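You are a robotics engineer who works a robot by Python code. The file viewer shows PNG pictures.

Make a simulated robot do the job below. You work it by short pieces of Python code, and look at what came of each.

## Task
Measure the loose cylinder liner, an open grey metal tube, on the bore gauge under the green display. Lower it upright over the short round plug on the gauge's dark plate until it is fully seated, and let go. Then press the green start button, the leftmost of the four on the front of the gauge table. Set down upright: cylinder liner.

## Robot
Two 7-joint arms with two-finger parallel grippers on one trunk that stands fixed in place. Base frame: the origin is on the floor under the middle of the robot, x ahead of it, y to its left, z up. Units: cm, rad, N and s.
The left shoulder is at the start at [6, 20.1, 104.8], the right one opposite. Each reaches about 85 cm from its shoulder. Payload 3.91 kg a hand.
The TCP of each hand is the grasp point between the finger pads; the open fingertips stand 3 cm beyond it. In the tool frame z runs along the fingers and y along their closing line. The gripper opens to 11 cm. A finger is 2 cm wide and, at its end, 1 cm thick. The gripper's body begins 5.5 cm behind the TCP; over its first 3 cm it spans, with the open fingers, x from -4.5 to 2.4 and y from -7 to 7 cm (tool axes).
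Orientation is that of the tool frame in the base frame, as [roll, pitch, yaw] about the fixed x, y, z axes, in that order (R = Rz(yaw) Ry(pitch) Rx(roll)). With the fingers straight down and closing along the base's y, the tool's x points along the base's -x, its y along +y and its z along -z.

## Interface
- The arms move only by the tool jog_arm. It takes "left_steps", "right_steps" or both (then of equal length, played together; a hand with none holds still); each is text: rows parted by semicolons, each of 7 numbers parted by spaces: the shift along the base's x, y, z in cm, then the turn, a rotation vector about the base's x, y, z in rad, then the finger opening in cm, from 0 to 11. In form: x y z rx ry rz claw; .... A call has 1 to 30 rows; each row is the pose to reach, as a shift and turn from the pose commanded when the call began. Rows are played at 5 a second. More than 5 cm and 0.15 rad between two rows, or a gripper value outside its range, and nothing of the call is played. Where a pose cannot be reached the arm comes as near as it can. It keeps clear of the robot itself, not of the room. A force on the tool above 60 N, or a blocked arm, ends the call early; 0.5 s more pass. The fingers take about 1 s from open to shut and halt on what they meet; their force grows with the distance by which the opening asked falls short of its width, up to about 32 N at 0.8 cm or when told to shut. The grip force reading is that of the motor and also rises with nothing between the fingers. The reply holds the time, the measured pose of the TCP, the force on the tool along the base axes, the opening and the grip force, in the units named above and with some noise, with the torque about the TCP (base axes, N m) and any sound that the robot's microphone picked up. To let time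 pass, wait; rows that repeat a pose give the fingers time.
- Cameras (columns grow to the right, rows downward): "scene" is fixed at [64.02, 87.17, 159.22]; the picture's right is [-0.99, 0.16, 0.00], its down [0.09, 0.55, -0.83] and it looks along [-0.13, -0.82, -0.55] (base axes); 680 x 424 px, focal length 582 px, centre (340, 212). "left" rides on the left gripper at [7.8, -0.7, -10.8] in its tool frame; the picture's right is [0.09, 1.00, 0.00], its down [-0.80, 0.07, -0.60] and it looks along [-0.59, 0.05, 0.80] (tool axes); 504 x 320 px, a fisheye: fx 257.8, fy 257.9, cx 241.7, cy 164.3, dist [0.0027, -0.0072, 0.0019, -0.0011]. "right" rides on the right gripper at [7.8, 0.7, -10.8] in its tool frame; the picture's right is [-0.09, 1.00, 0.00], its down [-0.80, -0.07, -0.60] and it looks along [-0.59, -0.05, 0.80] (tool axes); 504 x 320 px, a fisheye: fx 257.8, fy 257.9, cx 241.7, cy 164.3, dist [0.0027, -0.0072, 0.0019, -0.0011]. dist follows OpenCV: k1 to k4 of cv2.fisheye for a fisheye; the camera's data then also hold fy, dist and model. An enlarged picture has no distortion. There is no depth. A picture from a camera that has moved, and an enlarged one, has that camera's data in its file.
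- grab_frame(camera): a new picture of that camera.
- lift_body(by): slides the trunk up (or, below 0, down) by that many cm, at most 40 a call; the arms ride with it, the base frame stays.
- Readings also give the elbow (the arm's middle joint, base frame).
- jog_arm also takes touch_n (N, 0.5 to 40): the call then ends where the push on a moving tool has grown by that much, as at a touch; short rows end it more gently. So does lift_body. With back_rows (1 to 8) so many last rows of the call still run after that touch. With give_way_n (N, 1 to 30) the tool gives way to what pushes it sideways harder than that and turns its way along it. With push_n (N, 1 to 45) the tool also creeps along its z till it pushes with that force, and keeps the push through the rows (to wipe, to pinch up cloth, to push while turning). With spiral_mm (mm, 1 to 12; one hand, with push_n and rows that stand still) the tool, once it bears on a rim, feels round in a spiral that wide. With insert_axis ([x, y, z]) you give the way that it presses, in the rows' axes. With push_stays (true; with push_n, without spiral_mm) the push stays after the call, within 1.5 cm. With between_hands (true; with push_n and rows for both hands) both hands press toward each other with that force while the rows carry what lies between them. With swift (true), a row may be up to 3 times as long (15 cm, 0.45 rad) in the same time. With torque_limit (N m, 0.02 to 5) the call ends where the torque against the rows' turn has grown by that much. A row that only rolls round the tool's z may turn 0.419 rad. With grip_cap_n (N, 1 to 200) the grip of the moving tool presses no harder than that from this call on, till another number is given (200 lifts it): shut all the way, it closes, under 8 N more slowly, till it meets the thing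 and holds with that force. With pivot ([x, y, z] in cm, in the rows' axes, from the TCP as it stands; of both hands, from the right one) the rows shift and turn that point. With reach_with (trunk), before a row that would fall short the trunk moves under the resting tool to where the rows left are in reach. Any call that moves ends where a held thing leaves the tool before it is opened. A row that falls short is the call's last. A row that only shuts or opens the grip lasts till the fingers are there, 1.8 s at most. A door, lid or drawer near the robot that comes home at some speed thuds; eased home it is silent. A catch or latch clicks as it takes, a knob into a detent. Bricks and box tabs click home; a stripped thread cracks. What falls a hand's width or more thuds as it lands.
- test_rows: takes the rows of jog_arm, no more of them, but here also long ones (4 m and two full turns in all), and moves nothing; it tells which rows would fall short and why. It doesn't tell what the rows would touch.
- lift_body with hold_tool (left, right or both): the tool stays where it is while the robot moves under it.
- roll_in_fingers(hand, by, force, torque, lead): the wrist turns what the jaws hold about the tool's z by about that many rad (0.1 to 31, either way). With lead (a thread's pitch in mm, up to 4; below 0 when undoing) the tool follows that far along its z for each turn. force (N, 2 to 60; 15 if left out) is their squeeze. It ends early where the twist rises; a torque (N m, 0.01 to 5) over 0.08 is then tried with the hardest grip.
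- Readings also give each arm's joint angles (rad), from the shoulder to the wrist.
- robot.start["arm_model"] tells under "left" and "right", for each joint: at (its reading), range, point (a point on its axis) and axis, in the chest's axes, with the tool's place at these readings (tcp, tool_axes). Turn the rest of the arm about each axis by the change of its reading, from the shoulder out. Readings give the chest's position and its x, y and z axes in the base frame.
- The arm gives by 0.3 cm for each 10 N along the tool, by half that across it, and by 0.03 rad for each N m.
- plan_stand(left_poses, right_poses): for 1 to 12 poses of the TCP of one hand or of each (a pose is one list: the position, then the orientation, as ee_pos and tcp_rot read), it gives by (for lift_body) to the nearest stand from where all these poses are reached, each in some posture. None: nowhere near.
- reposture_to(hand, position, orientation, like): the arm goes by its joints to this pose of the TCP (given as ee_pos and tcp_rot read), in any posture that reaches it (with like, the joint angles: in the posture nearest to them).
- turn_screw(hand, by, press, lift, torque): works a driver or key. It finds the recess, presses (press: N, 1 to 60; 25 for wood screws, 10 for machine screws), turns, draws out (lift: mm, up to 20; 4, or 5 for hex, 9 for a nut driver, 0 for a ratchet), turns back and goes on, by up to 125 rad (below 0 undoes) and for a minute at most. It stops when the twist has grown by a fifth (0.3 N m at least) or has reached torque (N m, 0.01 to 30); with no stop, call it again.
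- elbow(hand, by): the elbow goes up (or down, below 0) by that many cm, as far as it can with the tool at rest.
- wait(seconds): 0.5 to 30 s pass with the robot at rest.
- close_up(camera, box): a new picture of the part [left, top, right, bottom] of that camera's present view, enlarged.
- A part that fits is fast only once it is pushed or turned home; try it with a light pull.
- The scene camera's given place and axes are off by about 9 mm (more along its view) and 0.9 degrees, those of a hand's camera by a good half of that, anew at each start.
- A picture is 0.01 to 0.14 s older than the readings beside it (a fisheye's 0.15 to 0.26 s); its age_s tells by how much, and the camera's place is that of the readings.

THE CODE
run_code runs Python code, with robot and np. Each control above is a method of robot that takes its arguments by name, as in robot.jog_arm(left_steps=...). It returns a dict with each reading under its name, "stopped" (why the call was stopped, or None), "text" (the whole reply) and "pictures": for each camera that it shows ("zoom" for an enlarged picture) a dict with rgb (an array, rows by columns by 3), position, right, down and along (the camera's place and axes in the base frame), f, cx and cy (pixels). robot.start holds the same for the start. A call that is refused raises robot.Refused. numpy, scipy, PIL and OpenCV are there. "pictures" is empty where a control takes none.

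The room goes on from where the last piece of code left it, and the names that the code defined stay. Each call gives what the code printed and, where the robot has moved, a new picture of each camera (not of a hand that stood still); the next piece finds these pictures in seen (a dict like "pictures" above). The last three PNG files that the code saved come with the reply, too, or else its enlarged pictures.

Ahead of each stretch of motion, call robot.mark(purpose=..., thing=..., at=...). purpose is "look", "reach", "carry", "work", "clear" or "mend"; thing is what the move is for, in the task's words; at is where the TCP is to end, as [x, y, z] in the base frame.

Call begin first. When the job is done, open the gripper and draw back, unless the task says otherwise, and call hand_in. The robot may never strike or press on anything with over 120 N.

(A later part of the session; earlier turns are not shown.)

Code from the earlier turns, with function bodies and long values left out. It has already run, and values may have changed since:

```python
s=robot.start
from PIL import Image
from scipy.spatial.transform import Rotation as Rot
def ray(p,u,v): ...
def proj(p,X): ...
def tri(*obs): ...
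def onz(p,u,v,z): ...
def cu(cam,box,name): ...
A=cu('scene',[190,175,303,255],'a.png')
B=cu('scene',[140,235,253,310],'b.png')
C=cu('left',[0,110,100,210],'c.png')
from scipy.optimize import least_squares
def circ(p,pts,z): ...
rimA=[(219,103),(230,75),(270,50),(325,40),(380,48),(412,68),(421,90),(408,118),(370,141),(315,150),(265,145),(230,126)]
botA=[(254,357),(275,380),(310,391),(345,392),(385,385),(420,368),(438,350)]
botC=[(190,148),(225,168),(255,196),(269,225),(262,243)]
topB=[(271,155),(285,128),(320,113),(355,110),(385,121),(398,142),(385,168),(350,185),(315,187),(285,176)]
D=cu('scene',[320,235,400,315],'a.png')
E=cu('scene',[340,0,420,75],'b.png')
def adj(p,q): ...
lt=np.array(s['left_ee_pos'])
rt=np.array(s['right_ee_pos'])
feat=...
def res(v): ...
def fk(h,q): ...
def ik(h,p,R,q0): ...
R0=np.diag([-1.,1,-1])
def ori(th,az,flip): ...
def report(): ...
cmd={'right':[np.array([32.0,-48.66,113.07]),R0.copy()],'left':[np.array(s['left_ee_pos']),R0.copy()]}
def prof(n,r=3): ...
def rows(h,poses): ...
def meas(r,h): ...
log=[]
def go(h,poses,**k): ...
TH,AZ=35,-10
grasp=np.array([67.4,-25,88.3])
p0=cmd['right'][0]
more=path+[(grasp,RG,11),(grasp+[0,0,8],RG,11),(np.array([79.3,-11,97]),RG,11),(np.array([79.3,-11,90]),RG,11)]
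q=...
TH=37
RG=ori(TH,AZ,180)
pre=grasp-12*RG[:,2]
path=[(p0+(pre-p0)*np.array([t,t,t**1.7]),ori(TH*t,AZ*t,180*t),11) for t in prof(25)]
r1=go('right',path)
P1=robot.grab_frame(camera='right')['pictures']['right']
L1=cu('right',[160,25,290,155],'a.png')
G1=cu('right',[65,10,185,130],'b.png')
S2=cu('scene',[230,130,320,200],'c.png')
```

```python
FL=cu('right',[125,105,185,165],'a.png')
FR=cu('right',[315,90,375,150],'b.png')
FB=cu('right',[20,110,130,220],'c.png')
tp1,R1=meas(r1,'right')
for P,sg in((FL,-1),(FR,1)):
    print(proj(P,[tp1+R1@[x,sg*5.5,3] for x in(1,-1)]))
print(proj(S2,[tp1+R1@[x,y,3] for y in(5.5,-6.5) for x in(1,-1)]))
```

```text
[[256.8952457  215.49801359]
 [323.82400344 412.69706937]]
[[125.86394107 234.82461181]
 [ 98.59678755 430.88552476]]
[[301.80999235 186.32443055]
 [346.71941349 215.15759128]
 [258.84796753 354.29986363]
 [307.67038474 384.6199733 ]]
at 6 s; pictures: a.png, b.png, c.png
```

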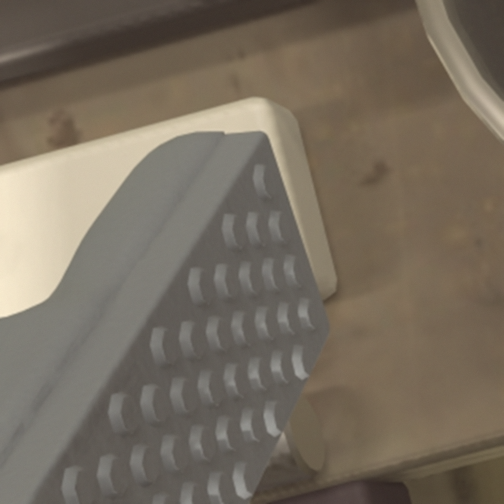

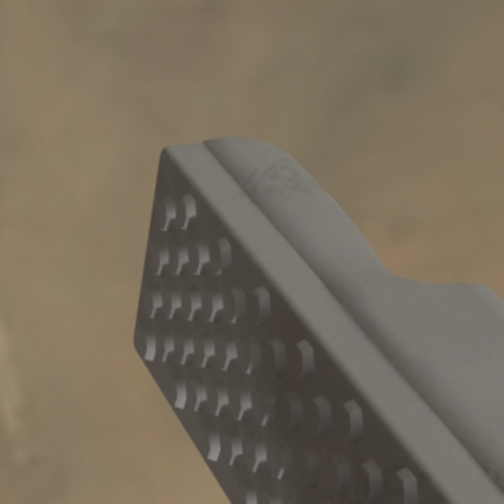

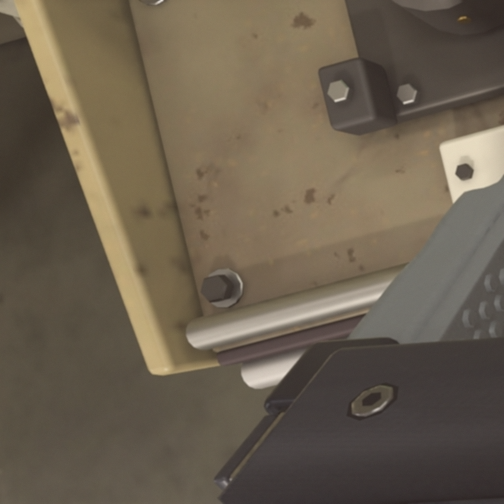

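```python
def adj(p,q):
    M=np.stack([p['right'],p['down'],p['along']],1); n=dict(p)
    n['position']=np.array(p['position'])+M@q[:3]
    M=M@Rot.from_rotvec(q[3:6]).as_matrix()
    n['right'],n['down'],n['along']=M.T
    if len(q)>6:
        n['f']=p['f']*(1+q[6]); n['fy']=p.get('fy',p['f'])*(1+q[6])
    return n
feat['wb2'].append(('r',FB,463,171))
feat['blk'].append(('r',G1,444,355))
feat['pl'].append(('r',G1,420,383))
feat['corner'].append(('r',FB,216,287))
feat['blkFL']=[('s',B,483,291),('r',G1,181,428)]
feat['blkBL']=[('s',B,186,322),('r',G1,130,215)]
feat['blkBR']=[('s',B,211,100),('r',G1,389,138)]
feat['plBR']=[('s',B,209,171),('r',G1,367,171)]
feat['noz']=[('s',B,338,258),('r',G1,304,358)]
feat['wblk1']=[('s',B,148,152),('r',G1,197,104)]
feat['wblk2']=[('s',B,155,73),('r',G1,303,72)]
rimL1=[(78,255),(88,200),(120,143),(170,100),(215,85),(255,81),(300,88),(350,110),(390,148),(414,195),(422,245),(414,298),(385,355),(340,398),(290,420),(240,425),(190,415),(140,387),(100,338),(84,298)]
rinL1=[(92,255),(104,195),(135,145),(180,108),(255,92),(320,106),(370,144),(400,195),(407,245),(398,298),(370,348),(330,385),(285,405),(240,410),(190,399),(145,371),(110,325)]
botinL1=[(203,350),(215,310),(245,279),(290,264),(335,272),(368,295),(386,325)]
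topG1=[(204,266),(215,232),(240,213),(270,211),(295,228),(307,258),(298,292),(272,313),(240,314),(215,297)]
circles={'rim':[('s',A,rimA),('r',L1,rimL1),('l',C,[(0,298),(30,317),(58,346),(73,375),(60,395),(30,398)])],
 'ptop':[('s',B,topB),('r',G1,topG1)],
 'bot':[('s',A,botA),('l',C,botC)]}
c0={'rim':[67.4,-24,90,4.2],'ptop':[78,-11,83,2.3],'bot':[67.4,-24,78,4.2]}
Rl0=Rot.from_euler('xyz',s['left_tcp_rot']).as_matrix();Rr0=Rot.from_euler('xyz',s['right_tcp_rot']).as_matrix()
known=[('s',D,340,390,lt,Rl0,[0,6.35]),('s',E,356,380,rt,Rr0,[0,6.35]),('s',E,297,285,rt,Rr0,[0,-5.5]),
 ('s',S2,258,156,tp1,R1,[1,5.5]),('s',S2,302,185,tp1,R1,[-1,5.5]),('s',S2,237,342,tp1,R1,[0,-6.35]),
 ('r',FL,266,131,tp1,R1,[1,-5.5]),('r',FL,331,328,tp1,R1,[-1,-5.5]),('r',FR,163,147,tp1,R1,[1,5.5]),('r',FR,133,345,tp1,R1,[-1,5.5])]
def bundle(fs=.004,verbose=True):
    names=list(feat);cn=list(circles)
    X0=np.array([tri(*[o[1:] for o in feat[n]])[0] for n in names]);nf=3*len(names)
    def unpack(v): return {'s':v[:7],'l':v[7:14],'r':v[14:21]},v[21],v[22],v[23:23+nf].reshape(-1,3),v[23+nf:].reshape(-1,4)
    def kp(t,R,xy,dz,dy): return t+R@[xy[0],xy[1]+np.sign(xy[1])*dy,3+dz]
    def res(v):
        q,dz,dy,X,Cc=unpack(v);r=[dz/.25,dy/.08]
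        for c,k in(('s',1),('l',.55),('r',.55)): r+=list(q[c][:3]/(.7*k))+list(q[c][3:6]/(.012*k))+[q[c][6]/fs]
        for n,x in zip(names,X):
            for c,p,u,w in feat[n]: r+=list((proj(adj(p,q[c]),x)[0]-[u,w])/p['f']/(.0006 if c=='s' else .004))
        for c,p,u,w,t,R,xy in known: r+=list((proj(adj(p,q[c]),kp(t,R,xy,dz,dy))[0]-[u,w])/p['f']/(.0012 if c=='s' else .003))
        for n,x in zip(cn,Cc):
            for c,p,pts in circles[n]:
                a=adj(p,q[c]);r+=[(np.linalg.norm(onz(a,u,w,x[2])[:2]-x[:2])-x[3])/(.15 if c!='l' else .4) for u,w in pts]
        r+=list((Cc[0][[0,1,3]]-Cc[2][[0,1,3]])/.03)
        return np.array(r)
    so=least_squares(res,np.r_[np.zeros(23),X0.ravel(),np.ravel([c0[n] for n in cn])],loss='soft_l1',x_scale='jac')
    q,dz,dy,X,Cc=unpack(so.x)
    print('cost',so.cost,'dz,dy',dz,dy)
    for c in q:print(c,q[c].round(3))
    if verbose:
        for n,x in zip(names,X): print(n,x.round(2),[(c,(proj(adj(p,q[c]),x)[0]-[u,w]).round(1).tolist()) for c,p,u,w in feat[n]])
        print([(proj(adj(p,q[c]),kp(t,R,xy,dz,dy))[0]-[u,w]).round(1).tolist() for c,p,u,w,t,R,xy in known])
    for n,x in zip(cn,Cc):print(n,x.round(2))
    return q,dict(zip(names,X)),dict(zip(cn,Cc))
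Q,XF,CC=bundle(.002)
Q,XF,CC=bundle(.02)
print(circ(adj(L1,Q['r']),rinL1,CC['rim'][2]),circ(adj(L1,Q['r']),botinL1,CC['bot'][2]))
```

```text
cost 86.64755288035548 dz,dy 0.01693907900522082 0.12439514528070807
s [-1.000e-02 -7.350e-01  1.638e+00 -1.300e-02  1.000e-02 -1.000e-03
  1.000e-03]
l [ 3.220e-01 -2.170e-01  1.562e+00  0.000e+00 -6.000e-03  2.000e-03
 -1.000e-03]
r [-0.229  0.762  0.01   0.001  0.001  0.003 -0.   ]
green [58.32  6.66 66.35] [('s', [-0.8, -0.4]), ('l', [1.4, -5.0]), ('r', [0.2, -1.0])]
y1 [58.27  1.61 66.32] [('s', [-1.0, -0.0]), ('l', [-0.4, -2.7]), ('r', [1.6, -1.5])]
y2 [58.32 -3.05 66.69] [('s', [-0.2, -0.1]), ('l', [0.3, -0.4])]
black [58.26 -8.72 66.89] [('s', [-0.3, -0.3]), ('l', [0.8, -1.2])]
wb1 [ 67.41 -11.71  80.66] [('s', [0.2, 0.6]), ('l', [-1.2, 1.1])]
wb2 [67.46 -7.01 80.57] [('s', [0.1, 0.5]), ('l', [-1.3, 0.4]), ('r', [-0.3, -0.2])]
blk [ 71.95 -15.65  82.06] [('s', [-0.3, 0.2]), ('l', [-0.7, -0.1]), ('r', [-0.2, 0.5])]
pl [ 71.73 -13.71  80.28] [('s', [-0.5, 0.2]), ('l', [-1.0, -0.3]), ('r', [-0.3, 0.8])]
brass [ 73.9  -24.58  80.24] [('s', [0.1, 0.6]), ('l', [-1.1, 0.9])]
corner [65.46  6.99 79.39] [('s', [-0.1, 0.4]), ('l', [-2.4, 0.2]), ('r', [1.0, -0.8]), ('r', [-0.1, 0.1])]
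post1 [ 50.89 -13.3   89.74] [('s', [2.2, -53.0]), ('l', [1.8, -0.3]), ('r', [-0.9, 3.7])]
post2 [ 54.68 -12.86  89.46] [('s', [5.9, -33.1]), ('l', [6.7, 0.2]), ('r', [-1.8, 2.0])]
foot1 [ 48.86 -24.38   2.36] [('l', [0.0, -0.1]), ('r', [-0.0, 0.1])]
foot2 [ 49.14 -11.27   1.98] [('l', [-0.0, 0.0]), ('r', [0.0, -0.1])]
blkFL [71.96 -3.21 82.12] [('s', [-0.1, -0.0]), ('r', [0.0, 0.2])]
blkBL [82.   -3.24 82.09] [('s', [-0.1, -0.0]), ('r', [-0.0, 0.2])]
blkBR [ 81.99 -15.65  82.07] [('s', [-0.2, -0.1]), ('r', [-0.0, 0.4])]
plBR [ 82.21 -13.73  80.23] [('s', [-0.1, -0.0]), ('r', [-0.0, 0.2])]
noz [77.39 -8.87 79.48] [('s', [1.3, 0.5]), ('r', [-0.1, -54.6])]
wblk1 [83.29 -9.13 85.01] [('s', [-0.5, -0.3]), ('r', [-0.1, 1.1])]
wblk2 [ 83.38 -13.72  84.98] [('s', [0.5, 0.3]), ('r', [0.1, -1.1])]
[[-1.2, -0.8], [0.1, 0.8], [-1.8, -1.6], [0.8, -0.8], [2.4, -0.5], [2.3, 2.1], [0.1, -3.7], [1.7, 2.6], [-1.0, -2.8], [-0.6, 1.8]]
rim [ 66.53 -22.73  91.06   4.12]
ptop [76.95 -9.44 84.11  2.22]
bot [ 66.52 -22.73  78.84   4.12]
cost 74.78970720018003 dz,dy -0.05173119925172609 0.1229802964403918
s [ 0.049 -0.667  0.231 -0.011  0.01   0.     0.015]
l [ 3.330e-01 -7.480e-01  3.999e+00 -1.900e-02  0.000e+00  2.000e-03
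 -8.000e-02]
r [-0.182  0.762  0.245 -0.002 -0.001  0.003 -0.019]
green [58.34  6.82 66.86] [('s', [-0.4, -0.3]), ('l', [1.4, -3.6]), ('r', [-0.2, 0.5])]
y1 [58.27  1.74 66.78] [('s', [-0.5, 0.1]), ('l', [-0.3, -1.6]), ('r', [0.9, -0.2])]
y2 [58.32 -3.06 67.  ] [('s', [0.1, 0.1]), ('l', [-0.1, 0.2])]
black [58.26 -8.7  67.23] [('s', [-0.2, -0.2]), ('l', [0.5, -0.6])]
wb1 [ 67.38 -11.6   80.97] [('s', [0.2, 0.8]), ('l', [-1.6, 1.4])]
wb2 [67.43 -6.93 80.87] [('s', [0.3, 0.6]), ('l', [-1.5, 0.4]), ('r', [-0.4, -0.6])]
blk [ 71.89 -15.61  82.35] [('s', [-0.4, -0.5]), ('l', [0.5, -1.2]), ('r', [-0.2, 0.4])]
pl [ 71.68 -13.67  80.6 ] [('s', [-0.6, -0.6]), ('l', [0.8, -1.5]), ('r', [-0.2, 0.7])]
brass [ 73.82 -24.58  80.55] [('s', [-0.0, -0.8]), ('l', [1.4, -1.0])]
corner [65.43  7.14 79.76] [('s', [0.3, 0.5]), ('l', [-2.5, 0.8]), ('r', [-0.0, -0.5]), ('r', [-0.7, -0.6])]
post1 [ 51.13 -12.38  89.18] [('s', [-0.6, -13.9]), ('l', [1.3, -2.8]), ('r', [0.1, 1.1])]
post2 [ 54.86 -12.22  89.24] [('s', [2.9, -8.7]), ('l', [1.9, 0.3]), ('r', [-1.0, 0.5])]
foot1 [ 47.9  -24.59   4.11] [('l', [-0.1, 0.3]), ('r', [0.1, -0.5])]
foot2 [ 48.16 -11.44   3.44] [('l', [-0.2, 0.6]), ('r', [0.2, -1.1])]
blkFL [71.92 -3.13 82.41] [('s', [-0.0, -0.0]), ('r', [0.0, 0.1])]
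blkBL [81.94 -3.17 82.39] [('s', [-0.3, -0.2]), ('r', [-0.0, 0.8])]
blkBR [ 81.9  -15.6   82.35] [('s', [-0.4, -0.3]), ('r', [-0.0, 1.1])]
plBR [ 82.12 -13.67  80.54] [('s', [-0.4, -0.2]), ('r', [-0.0, 1.0])]
noz [77.32 -8.79 79.79] [('s', [1.3, 0.5]), ('r', [-0.1, -53.9])]
wblk1 [83.21 -9.09 85.27] [('s', [-0.6, -0.4]), ('r', [-0.1, 1.5])]
wblk2 [ 83.3  -13.69  85.23] [('s', [0.3, 0.2]), ('r', [0.0, -0.6])]
[[-0.9, -1.3], [1.2, 0.0], [-0.8, -3.0], [1.0, 1.4], [2.8, 1.8], [3.0, 4.8], [-0.7, -3.5], [2.2, 2.7], [-0.5, -3.5], [-0.9, 1.7]]
rim [ 66.47 -22.73  91.22   4.11]
ptop [76.9  -9.39 84.38  2.22]
bot [ 66.46 -22.73  79.08   4.11]
(array([ 66.54, -22.73,   3.76]), np.float64(0.04)) (array([ 66.52, -22.85,   3.62]), np.float64(0.03))
at 6 s; pictures: none, as the robot has not moved
```

```python
del feat['noz']
Q,XF,CC=bundle(.002,False)
grasp=np.array([*CC['rim'][:2],CC['rim'][2]-2.4]);print(grasp)
pa=cmd['right'][0].copy();d=grasp-pa;lat=RG[:,1]*(d@RG[:,1])
def sm(t): t=np.clip(t,0,1);return t*t*(3-2*t)
path=[(pa+(d-lat)*t+lat*(1-(1-min(1,t/.55))**2),RG,11) for t in prof(9,3)]
robot.mark(purpose='reach',thing='cylinder liner',at=grasp.tolist())
r2=go('right',path)
L2=cu('right',[130,50,360,280],'a.png')
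S3=cu('scene',[195,140,335,260],'b.png')
```

```text
cost 67.11410611656062 dz,dy 0.024959837074082423 0.12809150165958605
s [ 1.400e-02 -7.240e-01  1.642e+00 -1.300e-02  1.000e-02 -1.000e-03
  1.000e-03]
l [ 3.250e-01 -2.200e-01  1.576e+00  0.000e+00 -6.000e-03  2.000e-03
 -1.000e-03]
r [-0.229  0.753  0.004  0.     0.001  0.003 -0.   ]
rim [ 66.53 -22.73  91.06   4.12]
ptop [76.95 -9.44 84.12  2.22]
bot [ 66.52 -22.73  78.84   4.12]
[ 66.53393522 -22.73340171  88.65970938]
time: 7.9
right_ee_pos: [66.6, -22.64, 88.53]
right_tcp_rot: [-3.139, -0.644, -0.179]
right_ft_force: [0.4, 0.1, 0.5]
right_torque: [-0.02, 0.01, 0.0]
right_gripper_width: 10.98
right_grasp_force: 0.1
right_joint angles: [0.087, 0.867, 0.129, 1.471, -1.4, 0.461, -1.913]
right_elbow: [31.95, -29.77, 124.59]
right joints allow a turn about the tool's z of: [6.283, -1.047]
trunk travel left (down, up): [-49.2, 9.8]
chest position: [0.25, -0.0, 104.78]
chest axes: [[1.0, 0.0, -0.0025], [0.0, 1.0, 0.0001], [0.0025, -0.0001, 1.0]]
err [ 0.07  0.09 -0.13] [ 0.0024  0.0014 -0.0029]
at 8 s; pictures: scene, right, a.png, b.png
```

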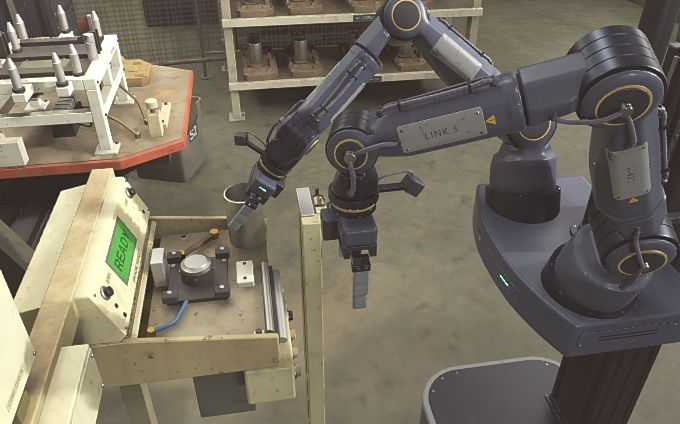

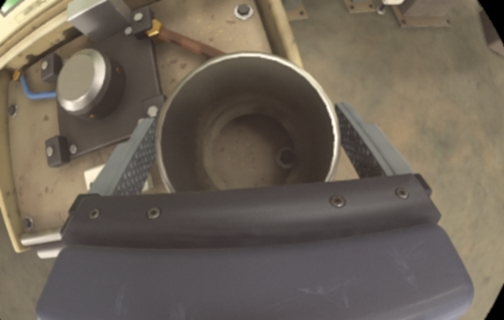

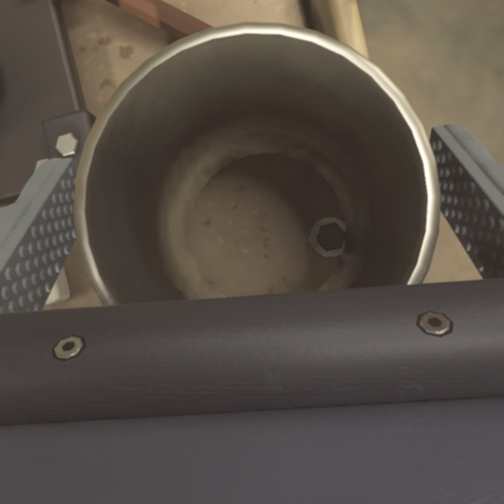

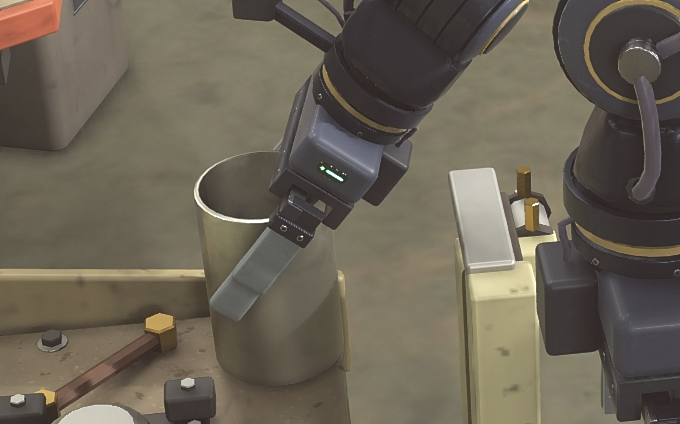

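```python
rimL2=[(102,302),(83,262),(75,205),(82,150),(108,97),(150,57),(205,30),(260,23),(320,32),(372,62),(412,108),(436,165),(440,215),(430,265)]
botinL2=[(186,235),(193,202),(215,173),(245,156),(275,153),(305,163),(332,186),(345,215)]
for z in(90.8,91.06,91.3):print(z,circ(adj(L2,Q['r']),rimL2,z))
print(circ(adj(L2,Q['r']),botinL2,78.84))
G2=cu('right',[30,10,190,170],'a.png')
print({k:proj(adj(G2,Q['r']),XF[k]).round(1) for k in('blk','blkFL','blkBL','blkBR','pl','plBR')})
```

```text
90.8 (array([ 66.62, -22.81,   4.19]), np.float64(0.03))
91.06 (array([ 66.59, -22.81,   4.09]), np.float64(0.03))
91.3 (array([ 66.56, -22.81,   4.  ]), np.float64(0.03))
(array([ 66.37, -22.97,   3.82]), np.float64(0.03))
{'blk': array([[427.5, 364.8]]), 'blkFL': array([[171.1, 434.3]]), 'blkBL': array([[122.3, 225.7]]), 'blkBR': array([[373.7, 150.6]]), 'pl': array([[406.4, 387.2]]), 'plBR': array([[356.3, 183. ]])}
at 8 s; pictures: a.png
```

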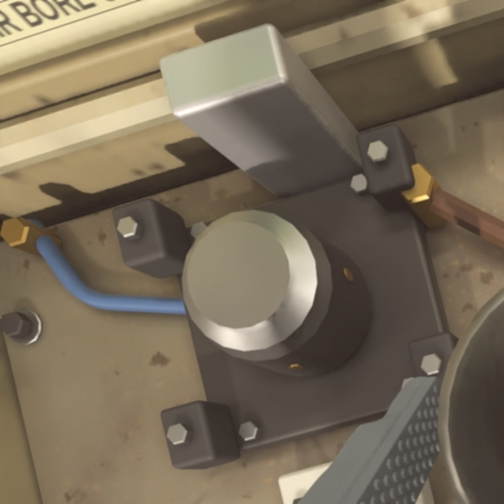

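```python
for k,uv in dict(blk=(431,363),blkFL=(177,433),blkBL=(128,227),blkBR=(378,151),plBR=(359,183),wblk1=(178,115),wblk2=(282,80)).items(): feat[k].append(('r',G2,*uv))
feat['plFL']=[('r',G1,248,432),('r',G2,248,431)]
topG2=[(186,275),(195,243),(218,225),(248,222),(275,238),(289,268),(281,300),(258,320),(225,323),(198,305)]
circles['rim'].append(('r',L2,rimL2));circles['ptop'].append(('r',G2,topG2))
circles['botin']=[('r',L1,botinL1),('r',L2,botinL2)];c0['botin']=[66.5,-22.8,78.9,3.75]
Q,XF,CC=bundle(.002)
robot.mark(purpose='reach',thing='cylinder liner',at=grasp.tolist())
r3=go('right',[(grasp,RG,0)])
L3=cu('right',[130,50,360,280],'a.png')
S4=cu('scene',[195,140,335,260],'b.png')
```

```text
cost 75.39043380059783 dz,dy 0.12912264434234708 0.16686151913676092
s [ 2.400e-02 -1.001e+00  1.033e+00 -1.600e-02  1.000e-02 -0.000e+00
  1.000e-03]
l [ 4.850e-01 -1.450e-01  1.587e+00  0.000e+00 -5.000e-03  4.000e-03
 -1.000e-03]
r [-0.272  0.727 -0.04   0.001  0.003  0.006  0.001]
green [58.45  6.94 66.24] [('s', [-0.8, -0.4]), ('l', [2.0, -4.7]), ('r', [0.1, -1.2])]
y1 [58.39  1.84 66.16] [('s', [-1.0, -0.1]), ('l', [0.0, -2.5]), ('r', [1.1, -1.8])]
y2 [58.44 -2.94 66.41] [('s', [-0.2, -0.1]), ('l', [0.3, -0.5])]
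black [58.38 -8.65 66.59] [('s', [-0.3, -0.3]), ('l', [0.8, -1.2])]
wb1 [ 67.57 -11.67  80.46] [('s', [0.2, 0.7]), ('l', [-1.2, 1.2])]
wb2 [67.62 -6.95 80.38] [('s', [0.2, 0.6]), ('l', [-1.5, 0.3]), ('r', [-0.4, -0.3])]
blk [ 72.14 -15.71  81.8 ] [('s', [-0.5, 0.3]), ('l', [-1.1, -0.5]), ('r', [1.4, -0.2]), ('r', [-0.8, 0.3])]
pl [ 71.91 -13.71  80.07] [('s', [-0.4, 0.3]), ('l', [-1.2, -0.4]), ('r', [-0.4, 0.5])]
brass [ 74.1  -24.65  79.99] [('s', [0.1, 0.6]), ('l', [-1.1, 0.9])]
corner [65.6   7.13 79.24] [('s', [-0.2, 0.3]), ('l', [-2.5, 0.2]), ('r', [-0.4, -1.5]), ('r', [-1.3, 0.8])]
post1 [ 50.94 -13.16  89.68] [('s', [2.9, -53.0]), ('l', [1.8, -0.2]), ('r', [-1.0, 3.2])]
post2 [ 54.72 -12.76  89.43] [('s', [7.2, -35.0]), ('l', [5.3, 0.3]), ('r', [-1.8, 1.6])]
foot1 [ 48.87 -24.06   2.24] [('l', [0.0, -0.1]), ('r', [-0.0, 0.1])]
foot2 [ 49.17 -10.94   1.89] [('l', [-0.0, 0.0]), ('r', [0.0, -0.1])]
blkFL [72.15 -3.24 81.86] [('s', [-0.0, 0.1]), ('r', [3.0, -0.0]), ('r', [-0.9, 0.0])]
blkBL [82.25 -3.27 81.83] [('s', [0.5, 0.4]), ('r', [2.6, 0.6]), ('r', [-0.9, -1.0])]
blkBR [ 82.25 -15.76  81.79] [('s', [-0.1, 0.0]), ('r', [2.1, 0.5]), ('r', [-0.8, -0.1])]
plBR [ 82.47 -13.79  79.98] [('s', [-0.0, 0.0]), ('r', [1.0, 0.1]), ('r', [-0.4, -0.0])]
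wblk1 [83.56 -9.24 84.75] [('s', [-0.5, -0.1]), ('r', [4.2, 1.2]), ('r', [-1.1, 0.0])]
wblk2 [ 83.64 -13.78  84.76] [('s', [0.6, 0.5]), ('r', [1.4, -0.8]), ('r', [-0.5, -0.2])]
plFL [72.07 -4.73 79.5 ] [('r', [1.0, 1.1]), ('r', [-0.5, -0.5])]
[[-1.3, -1.4], [-0.4, 2.2], [-2.5, -1.4], [1.9, -1.8], [3.4, -1.8], [3.5, 2.2], [0.9, -1.0], [2.2, 3.7], [-1.3, -3.6], [-0.2, -0.6]]
rim [ 66.66 -22.78  90.91   4.15]
ptop [77.19 -9.45 83.93  2.22]
bot [ 66.65 -22.78  78.61   4.15]
botin [ 66.48 -22.96  78.88   3.74]
time: 9.3
right_ee_pos: [66.58, -22.75, 88.58]
right_tcp_rot: [3.124, -0.641, -0.162]
right_ft_force: [-0.2, -1.9, -0.1]
right_mean force: [-0.14, -1.03, 0.02]
right_torque: [-0.53, 0.13, -0.05]
right_gripper_width: 8.27
right_grasp_force: 31.4
right_joint angles: [0.087, 0.869, 0.131, 1.466, -1.393, 0.475, -1.934]
right_elbow: [31.47, -29.94, 124.65]
right joints allow a turn about the tool's z of: [6.283, -1.047]
trunk travel left (down, up): [-49.2, 9.8]
chest position: [0.24, -0.02, 104.78]
chest axes: [[1.0, -0.0001, -0.0024], [0.0001, 1.0, 0.0002], [0.0024, -0.0002, 1.0]]
err [ 0.05 -0.02 -0.08] [-0.0131  0.0071  0.002 ]
at 9 s; pictures: scene, right, a.png, b.png
```

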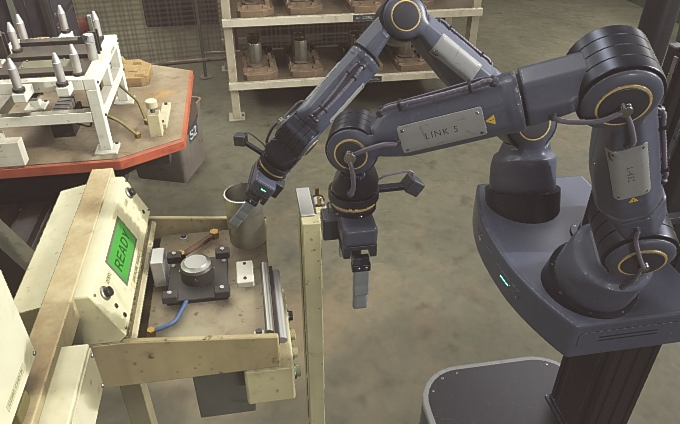

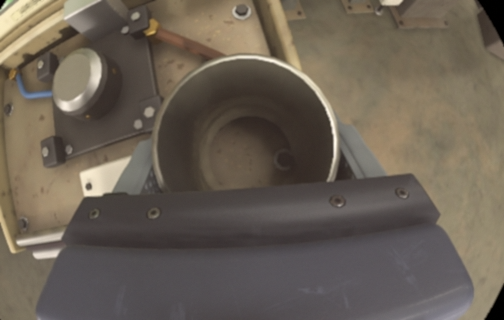

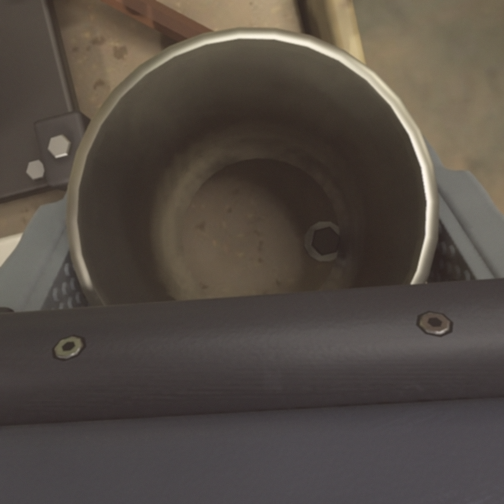

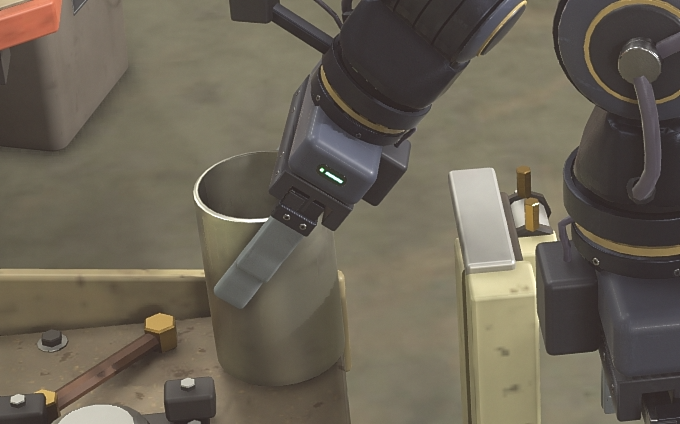

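```python
hover=np.array([77.25,-9.45,95.4]);d=hover-grasp
def bez(P,t):
    P=[np.array(p,float) for p in P]
    while len(P)>1:P=[a+(b-a)*t for a,b in zip(P[:-1],P[1:])]
    return P[0]
def along(P,ts):
    u=np.linspace(0,1,200);X=np.array([bez(P,t) for t in u]);L=np.r_[0,np.cumsum(np.linalg.norm(np.diff(X,axis=0),axis=1))]
    return [bez(P,np.interp(t*L[-1],L,u)) for t in ts]
pts=along([grasp,grasp+[0,0,8],grasp+[d[0]*.15,d[1]*.15,8.6],hover+[-d[0]*.25,-d[1]*.25,1],hover],prof(14,4))
print(np.round(pts,1))
robot.mark(purpose='carry',thing='cylinder liner',at=[77.25,-9.45,89.7])
r4=go('right',[(p,RG,0) for p in pts])
L4=cu('right',[150,45,350,245],'a.png')
L5=cu('right',[195,100,305,210],'b.png')
S5=cu('scene',[125,175,265,305],'c.png')
```

```text
[[ 66.5 -22.7  89.1]
 [ 66.6 -22.7  90. ]
 [ 66.6 -22.6  91.3]
 [ 66.9 -22.3  93.1]
 [ 67.7 -21.3  94.9]
 [ 68.9 -19.8  95.9]
 [ 70.3 -18.1  96.3]
 [ 71.7 -16.3  96.4]
 [ 73.1 -14.6  96.3]
 [ 74.5 -12.9  96.1]
 [ 75.6 -11.5  95.9]
 [ 76.4 -10.5  95.7]
 [ 77.   -9.8  95.5]
 [ 77.2  -9.4  95.4]]
time: 12.7
right_ee_pos: [77.2, -9.17, 95.48]
right_tcp_rot: [3.141, -0.643, -0.171]
right_ft_force: [0.4, 0.2, -8.6]
right_torque: [0.0, -0.01, -0.01]
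right_gripper_width: 8.3
right_grasp_force: 31.2
right_joint angles: [-0.138, 1.194, 0.312, 0.737, -1.105, 0.885, -2.318]
right_elbow: [37.0, -20.43, 117.73]
right joints allow a turn about the tool's z of: [5.585, -0.698]
trunk travel left (down, up): [-49.2, 9.8]
chest position: [0.41, 0.06, 104.72]
chest axes: [[1.0, 0.0, -0.0034], [0.0, 1.0, -0.0002], [0.0034, 0.0002, 1.0]]
err [-0.05  0.28  0.08] [0.     0.0028 0.0032]
at 13 s; pictures: scene, right, a.png, b.png, c.png
```

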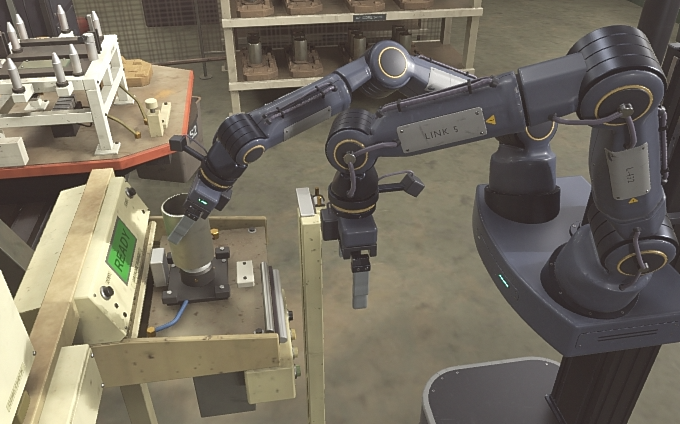

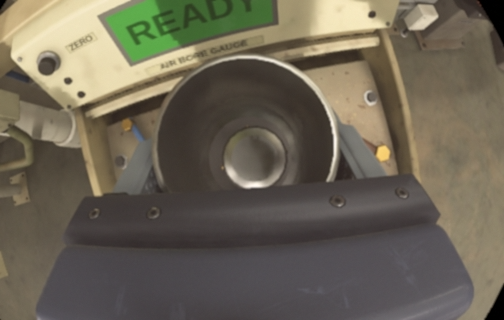

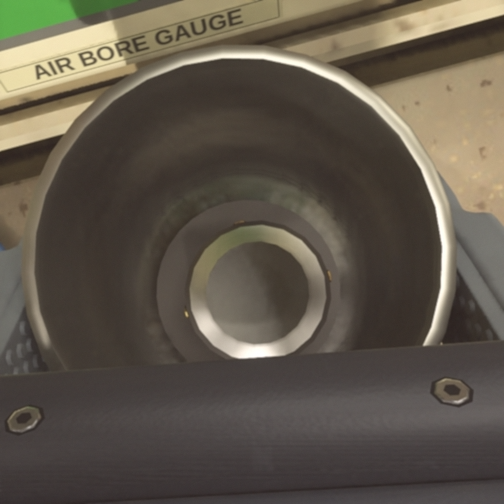

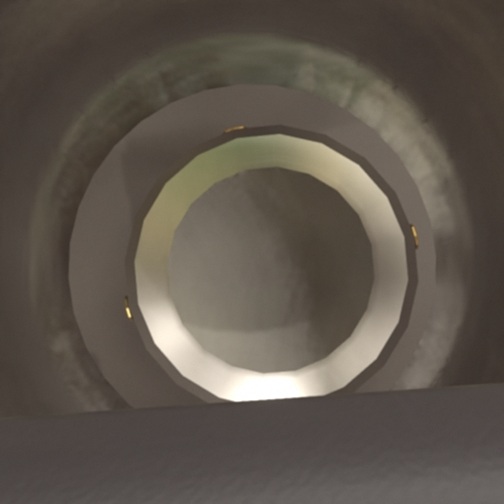

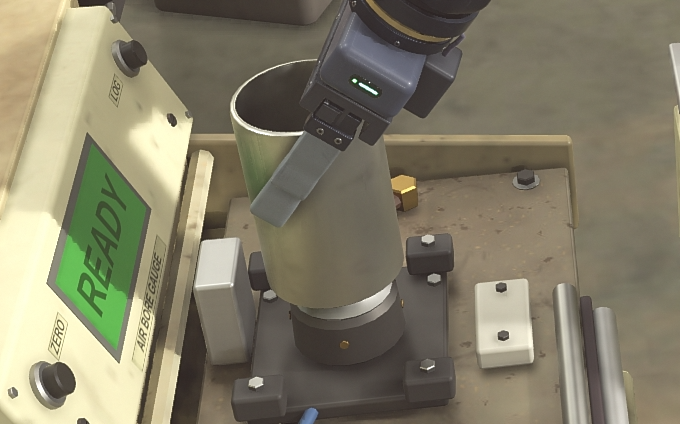

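```python
rimL4=[(45,365),(27,315),(22,260),(32,195),(62,135),(110,85),(170,54),(240,43),(310,55),(370,88),(420,140),(449,200),(457,260),(448,325)]
botinL5=[(130,406),(92,360),(72,310),(69,260),(82,200),(115,148),(165,107),(215,88),(260,84),(320,97),(375,132),(415,183),(434,240),(434,300),(415,352),(388,390)]
topL5=[(167,270),(178,224),(205,190),(245,169),(285,167),(330,186),(362,222),(374,270),(362,318),(330,354),(285,372),(245,370),(205,350),(178,316)]
outL5=[(126,270),(140,205),(180,157),(235,129),(285,125),(345,146),(395,192),(417,262),(405,330),(365,383),(180,385),(140,335)]
a4,a5=adj(L4,Q['r']),adj(L5,Q['r'])
print(a5['position'])
for z in(97.6,97.8,98):print('rim',z,circ(a4,rimL4,z))
for z in(85.4,85.8):print('botin',z,circ(a5,botinL5,z))
print('top',circ(a5,topL5,83.95),'out',circ(a5,outL5,82.6))
S6=cu('scene',[150,230,240,305],'a.png')
S7=cu('scene',[150,180,240,255],'b.png')
```

```text
[ 76.24800894  -9.45459894 108.68324121]
rim 97.6 (array([77.22, -9.25,  4.26]), np.float64(0.03))
rim 97.8 (array([77.21, -9.25,  4.19]), np.float64(0.03))
rim 98 (array([77.19, -9.26,  4.11]), np.float64(0.03))
botin 85.4 (array([76.97, -9.22,  3.76]), np.float64(0.03))
botin 85.8 (array([76.96, -9.22,  3.69]), np.float64(0.03))
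top (array([76.88, -9.6 ,  2.24]), np.float64(0.01)) out (array([76.89, -9.62,  3.34]), np.float64(0.03))
at 13 s; pictures: a.png, b.png
```

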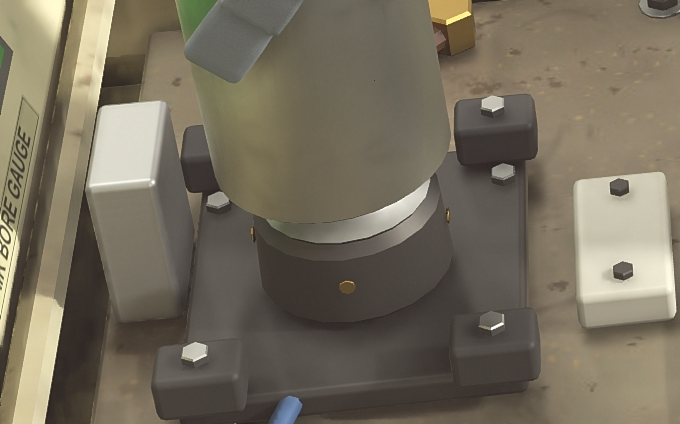

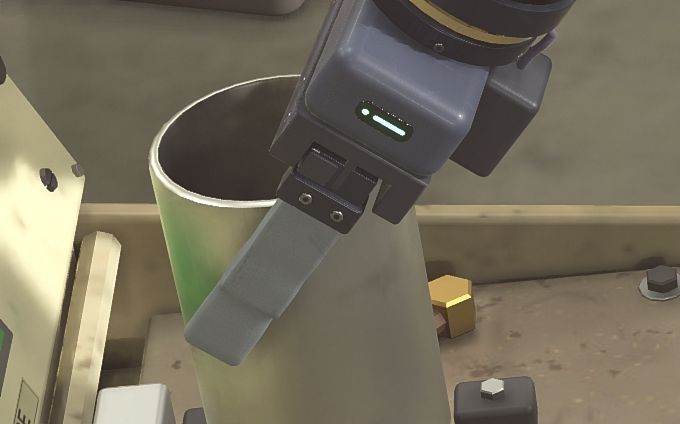

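```python
RS=Rot.from_rotvec([0,-.008,0]).as_matrix()@RG
xy=hover[:2]+[-.15,-.38]
zs=[95.0,94.5,94,93.5,93,92.5,92,91.5,91,90.6,90.3,90.05,89.85,89.65,89.45,89.25,89.05,88.85,88.65]
path=[(np.array([*(hover[:2]+(xy-hover[:2])*min(1,(i+1)/3)),z]),RS,0) for i,z in enumerate(zs)]
robot.mark(purpose='carry',thing='cylinder liner',at=[*xy,89.4])
r5=go('right',path,touch_n=10)
L6=cu('right',[195,100,305,210],'a.png')
S8=cu('scene',[150,230,240,305],'b.png')
```

```text
time: 16.9
right_ee_pos: [76.99, -9.61, 89.73]
right_tcp_rot: [3.139, -0.655, -0.169]
right_ft_force: [-1.3, 1.4, -4.6]
right_torque: [0.03, 0.02, 0.02]
right_gripper_width: 8.3
right_grasp_force: 31.3
right_joint angles: [-0.115, 1.244, 0.246, 0.81, -1.155, 0.759, -2.213]
right_elbow: [37.91, -20.64, 116.09]
right joints allow a turn about the tool's z of: [5.934, -0.698]
trunk travel left (down, up): [-49.2, 9.8]
chest position: [0.38, 0.07, 104.71]
chest axes: [[1.0, 0.0, -0.003], [0.0, 1.0, -0.0003], [0.003, 0.0003, 1.0]]
stopped in row 18 (right hand): the force on the tool changed by as much as was asked; the commanded pose now lies on the row's line, as far along as the tool got
err [-0.11  0.22  1.08] [-0.0036 -0.0007  0.0039]
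at 17 s; pictures: scene, right, a.png, b.png
```

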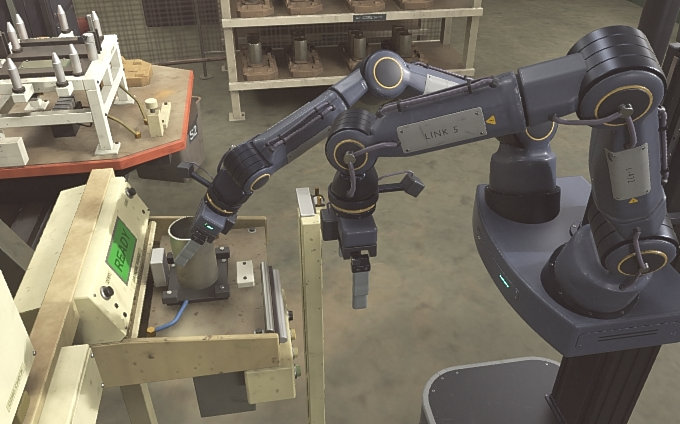

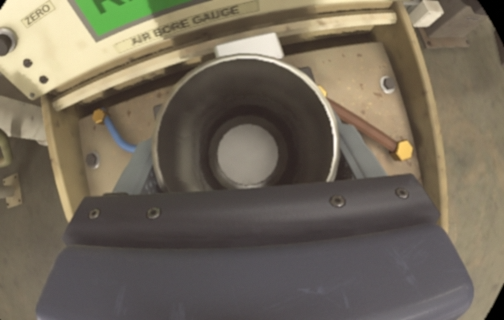

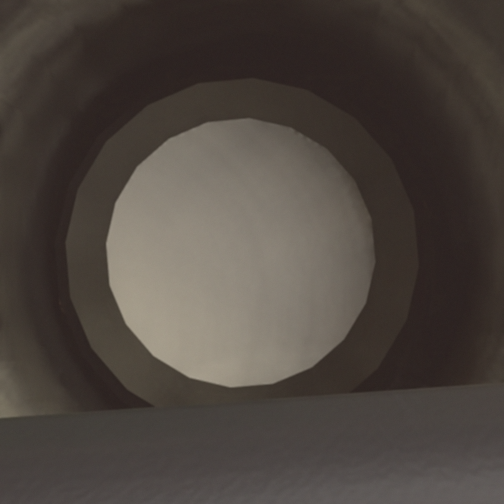

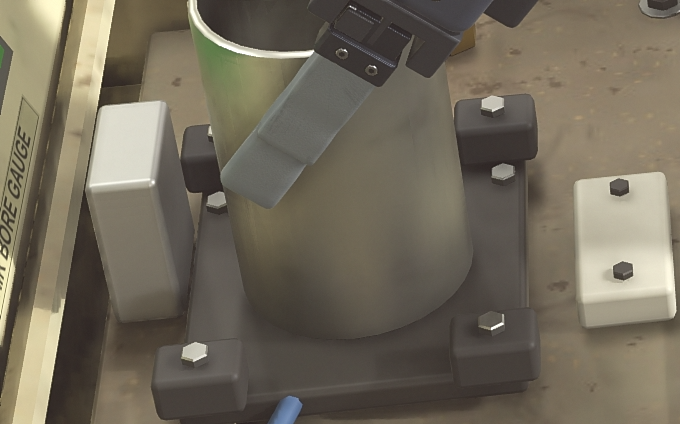

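```python
botS8=[(248,300),(275,325),(315,337),(350,339),(400,330),(445,306),(470,272)]
plugS6=[(262,290),(285,312),(315,321),(345,323),(390,314),(430,294),(451,266)]
for z in(79.5,79.8):print(z,circ(adj(S8,Q['s']),botS8,z),circ(adj(S6,Q['s']),plugS6,z))
btn=XF['green'];TB=75;RB=ori(TB,0,0)
preb=np.array([51,btn[1],btn[2]+.4]);pl=cmd['left'][0].copy()
lpath=[(pl+(preb-pl)*t,ori(TB*t,0,0),max(0,11*(1-t/.7))) for t in prof(16,3)]
print(robot.test_rows(left_steps=rows('left',lpath+[(preb+[6,0,0],RB,0)]))['text'])
q=np.array(s['left_joint angles'])
for p,R,c in lpath:
    q,e=ik('left',p,R,q);print(p.round(1),q,e,fk('left',q)[2][3].round(0))
```

```text
79.5 (array([77.14, -9.84,  4.18]), np.float64(0.06)) (array([ 77.28, -10.15,   3.59]), np.float64(0.05))
79.8 (array([77.09, -9.49,  4.16]), np.float64(0.06)) (array([77.23, -9.79,  3.57]), np.float64(0.05))
every row is in reach
[ 50.4  18.5 102.2] [-0.18  0.51 -0.01  1.51 -0.37  1.19  0.31] 0.0 [ 22.  27. 134.]
[ 50.5  18.1 100.8] [-0.19  0.5  -0.02  1.57 -0.4   1.09  0.35] 0.0 [ 22.  27. 134.]
[50.5 17.4 98.7] [-0.2   0.5  -0.03  1.66 -0.44  0.94  0.4 ] 0.0 [ 22.  27. 134.]
[50.5 16.5 95.9] [-0.24  0.51 -0.08  1.77 -0.53  0.73  0.51] 0.0 [ 22.  27. 134.]
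[50.6 15.6 93.2] [-0.31  0.55 -0.17  1.87 -0.65  0.51  0.65] 0.0 [ 23.  25. 134.]
[50.6 14.7 90.4] [-0.49  0.64 -0.4   1.96 -0.75  0.26  0.84] 0.0 [ 24.  21. 134.]
[50.7 13.8 87.6] [-0.73  0.82 -0.7   2.03 -0.64 -0.05  0.88] 0.0 [ 24.  13. 132.]
[50.7 12.9 84.8] [-0.85  1.04 -0.85  2.07 -0.45 -0.32  0.86] 0.0 [ 25.   5. 128.]
[50.8 11.9 82. ] [-0.9   1.24 -0.89  2.09 -0.25 -0.53  0.85] 0.0 [ 26.   0. 124.]
[50.8 11.  79.2] [-0.94  1.43 -0.88  2.08 -0.05 -0.69  0.84] 0.0 [ 26.  -4. 119.]
[50.8 10.1 76.4] [-0.97  1.61 -0.85  2.04  0.16 -0.81  0.83] 0.0 [ 25.  -7. 113.]
[50.9  9.2 73.6] [-0.99  1.77 -0.82  1.97  0.37 -0.89  0.8 ] 0.0 [ 24.  -8. 108.]
[50.9  8.3 70.8] [-1.    1.91 -0.77  1.87  0.57 -0.95  0.75] 0.0 [ 23.  -9. 103.]
[51.   7.6 68.7] [-1.    2.01 -0.75  1.78  0.72 -1.    0.69] 0.0 [ 23.  -9. 100.]
[51.   7.2 67.3] [-0.99  2.06 -0.72  1.72  0.81 -1.04  0.63] 0.0 [22. -9. 98.]
[51.   6.9 66.6] [-0.94  2.06 -0.69  1.68  0.82 -1.1   0.57] 0.0 [24. -8. 98.]
at 17 s; pictures: scene
```

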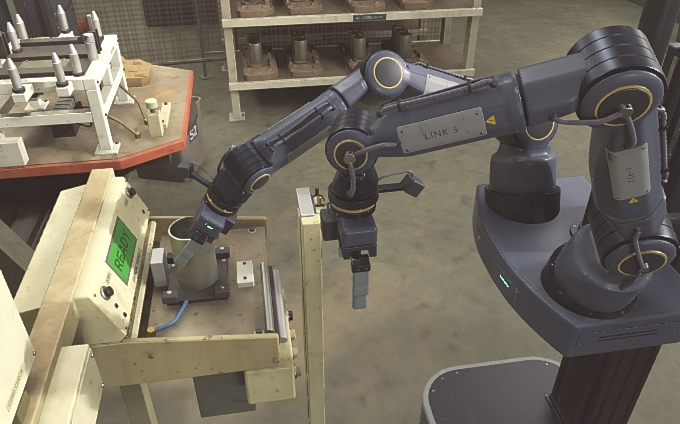

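```python
q0=np.array(s['left_joint angles'])
for TB,azb in((75,-8),(70,-10),(65,-10),(70,0)):
    RB=ori(TB,azb,0)
    qf,e=ik('left',preb,RB,np.array([-.3,1.3,-.1,1.7,0,-1.1,.2]));print(TB,azb,qf,e,fk('left',qf)[2][3].round(0))
TB,azb=70,-8;RB=ori(TB,azb,0)
qf,e=ik('left',preb,RB,np.array([-.3,1.3,-.1,1.7,0,-1.1,.2]))
e0=pl-fk('left',q0)[0]
lpath=[]
for t in prof(17,3):
    p,R,_=fk('left',q0+(qf-q0)*t);R=Rot.from_matrix(R).as_matrix()
    lpath.append((p+e0*(1-t),R,max(0,11*(1-t/.7))))
lpath[-1]=(preb,RB,0)
q=q0
for p,R,c in lpath:
    q,e=ik('left',p,R,q);print(p.round(1),R[:,2].round(2),q,e,fk('left',q)[2][3].round(0))
print(robot.test_rows(left_steps=rows('left',lpath+[(preb+[6,0,0],RB,0)]))['text'])
```

```text
75 -8 [-0.26  1.74 -0.26  1.71  0.17 -1.53 -0.04] 0.0 [ 38.  10. 102.]
70 -10 [-0.27  1.69 -0.28  1.75  0.13 -1.42 -0.04] 0.0 [ 38.  10. 104.]
65 -10 [-0.29  1.64 -0.28  1.78  0.14 -1.31 -0.04] 0.0 [ 38.  10. 106.]
70 0 [-0.3   1.7  -0.2   1.72  0.35 -1.43 -0.08] 0.0 [ 38.   9. 104.]
[ 51.1  18.1 101.9] [ 0.02 -0.02 -1.  ] [-0.17  0.53 -0.    1.48 -0.36  1.19  0.3 ] 0.0 [ 23.  27. 133.]
[52.4 16.7 99.9] [ 0.06 -0.05 -1.  ] [-0.16  0.57  0.01  1.49 -0.35  1.1   0.3 ] 0.0 [ 24.  27. 133.]
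[54.  14.7 97. ] [ 0.11 -0.1  -0.99] [-0.15  0.64  0.03  1.5  -0.35  0.97  0.29] 0.0 [ 26.  27. 131.]
[55.9 12.1 93.2] [ 0.18 -0.15 -0.97] [-0.13  0.72  0.04  1.52 -0.35  0.78  0.3 ] 0.0 [ 28.  26. 130.]
[57.4  9.8 89.5] [ 0.25 -0.2  -0.95] [-0.13  0.8   0.04  1.54 -0.36  0.59  0.31] 0.0 [ 30.  25. 128.]
[58.5  7.8 86.1] [ 0.33 -0.24 -0.91] [-0.14  0.89  0.01  1.56 -0.38  0.4   0.34] 0.0 [ 32.  24. 126.]
[59.2  6.2 82.8] [ 0.4  -0.27 -0.88] [-0.17  0.97 -0.04  1.58 -0.39  0.21  0.37] 0.0 [ 33.  22. 124.]
[59.5  5.  79.8] [ 0.48 -0.28 -0.83] [-0.22  1.06 -0.12  1.59 -0.37  0.01  0.4 ] 0.0 [ 35.  20. 123.]
[59.5  4.2 77. ] [ 0.55 -0.28 -0.79] [-0.28  1.15 -0.22  1.61 -0.3  -0.19  0.4 ] 0.0 [ 36.  17. 121.]
[59.2  3.8 74.4] [ 0.62 -0.27 -0.73] [-0.34  1.25 -0.29  1.63 -0.2  -0.38  0.38] 0.0 [ 36.  14. 119.]
[58.5  3.8 72.1] [ 0.69 -0.25 -0.68] [-0.38  1.34 -0.35  1.65 -0.1  -0.57  0.34] 0.0 [ 37.  11. 116.]
[57.4  4.1 70.2] [ 0.76 -0.23 -0.61] [-0.41  1.44 -0.38  1.67  0.   -0.75  0.3 ] 0.0 [ 37.   9. 114.]
[56.1  4.7 68.7] [ 0.82 -0.2  -0.54] [-0.43  1.53 -0.4   1.69  0.1  -0.93  0.26] 0.0 [ 37.   7. 111.]
[54.3  5.5 67.6] [ 0.87 -0.17 -0.47] [-0.45  1.62 -0.41  1.71  0.19 -1.1   0.22] 0.0 [ 36.   6. 108.]
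[52.8  6.1 67. ] [ 0.9  -0.15 -0.41] [-0.46  1.69 -0.41  1.73  0.25 -1.24  0.19] 0.0 [ 36.   5. 106.]
[51.7  6.6 66.8] [ 0.92 -0.14 -0.36] [-0.46  1.73 -0.41  1.74  0.29 -1.32  0.18] 0.0 [ 36.   4. 105.]
[51.   6.9 66.6] [ 0.93 -0.13 -0.34] [-0.47  1.76 -0.42  1.74  0.31 -1.37  0.17] 0.0 [ 36.   4. 104.]
every row is in reach
at 17 s; pictures: scene
```

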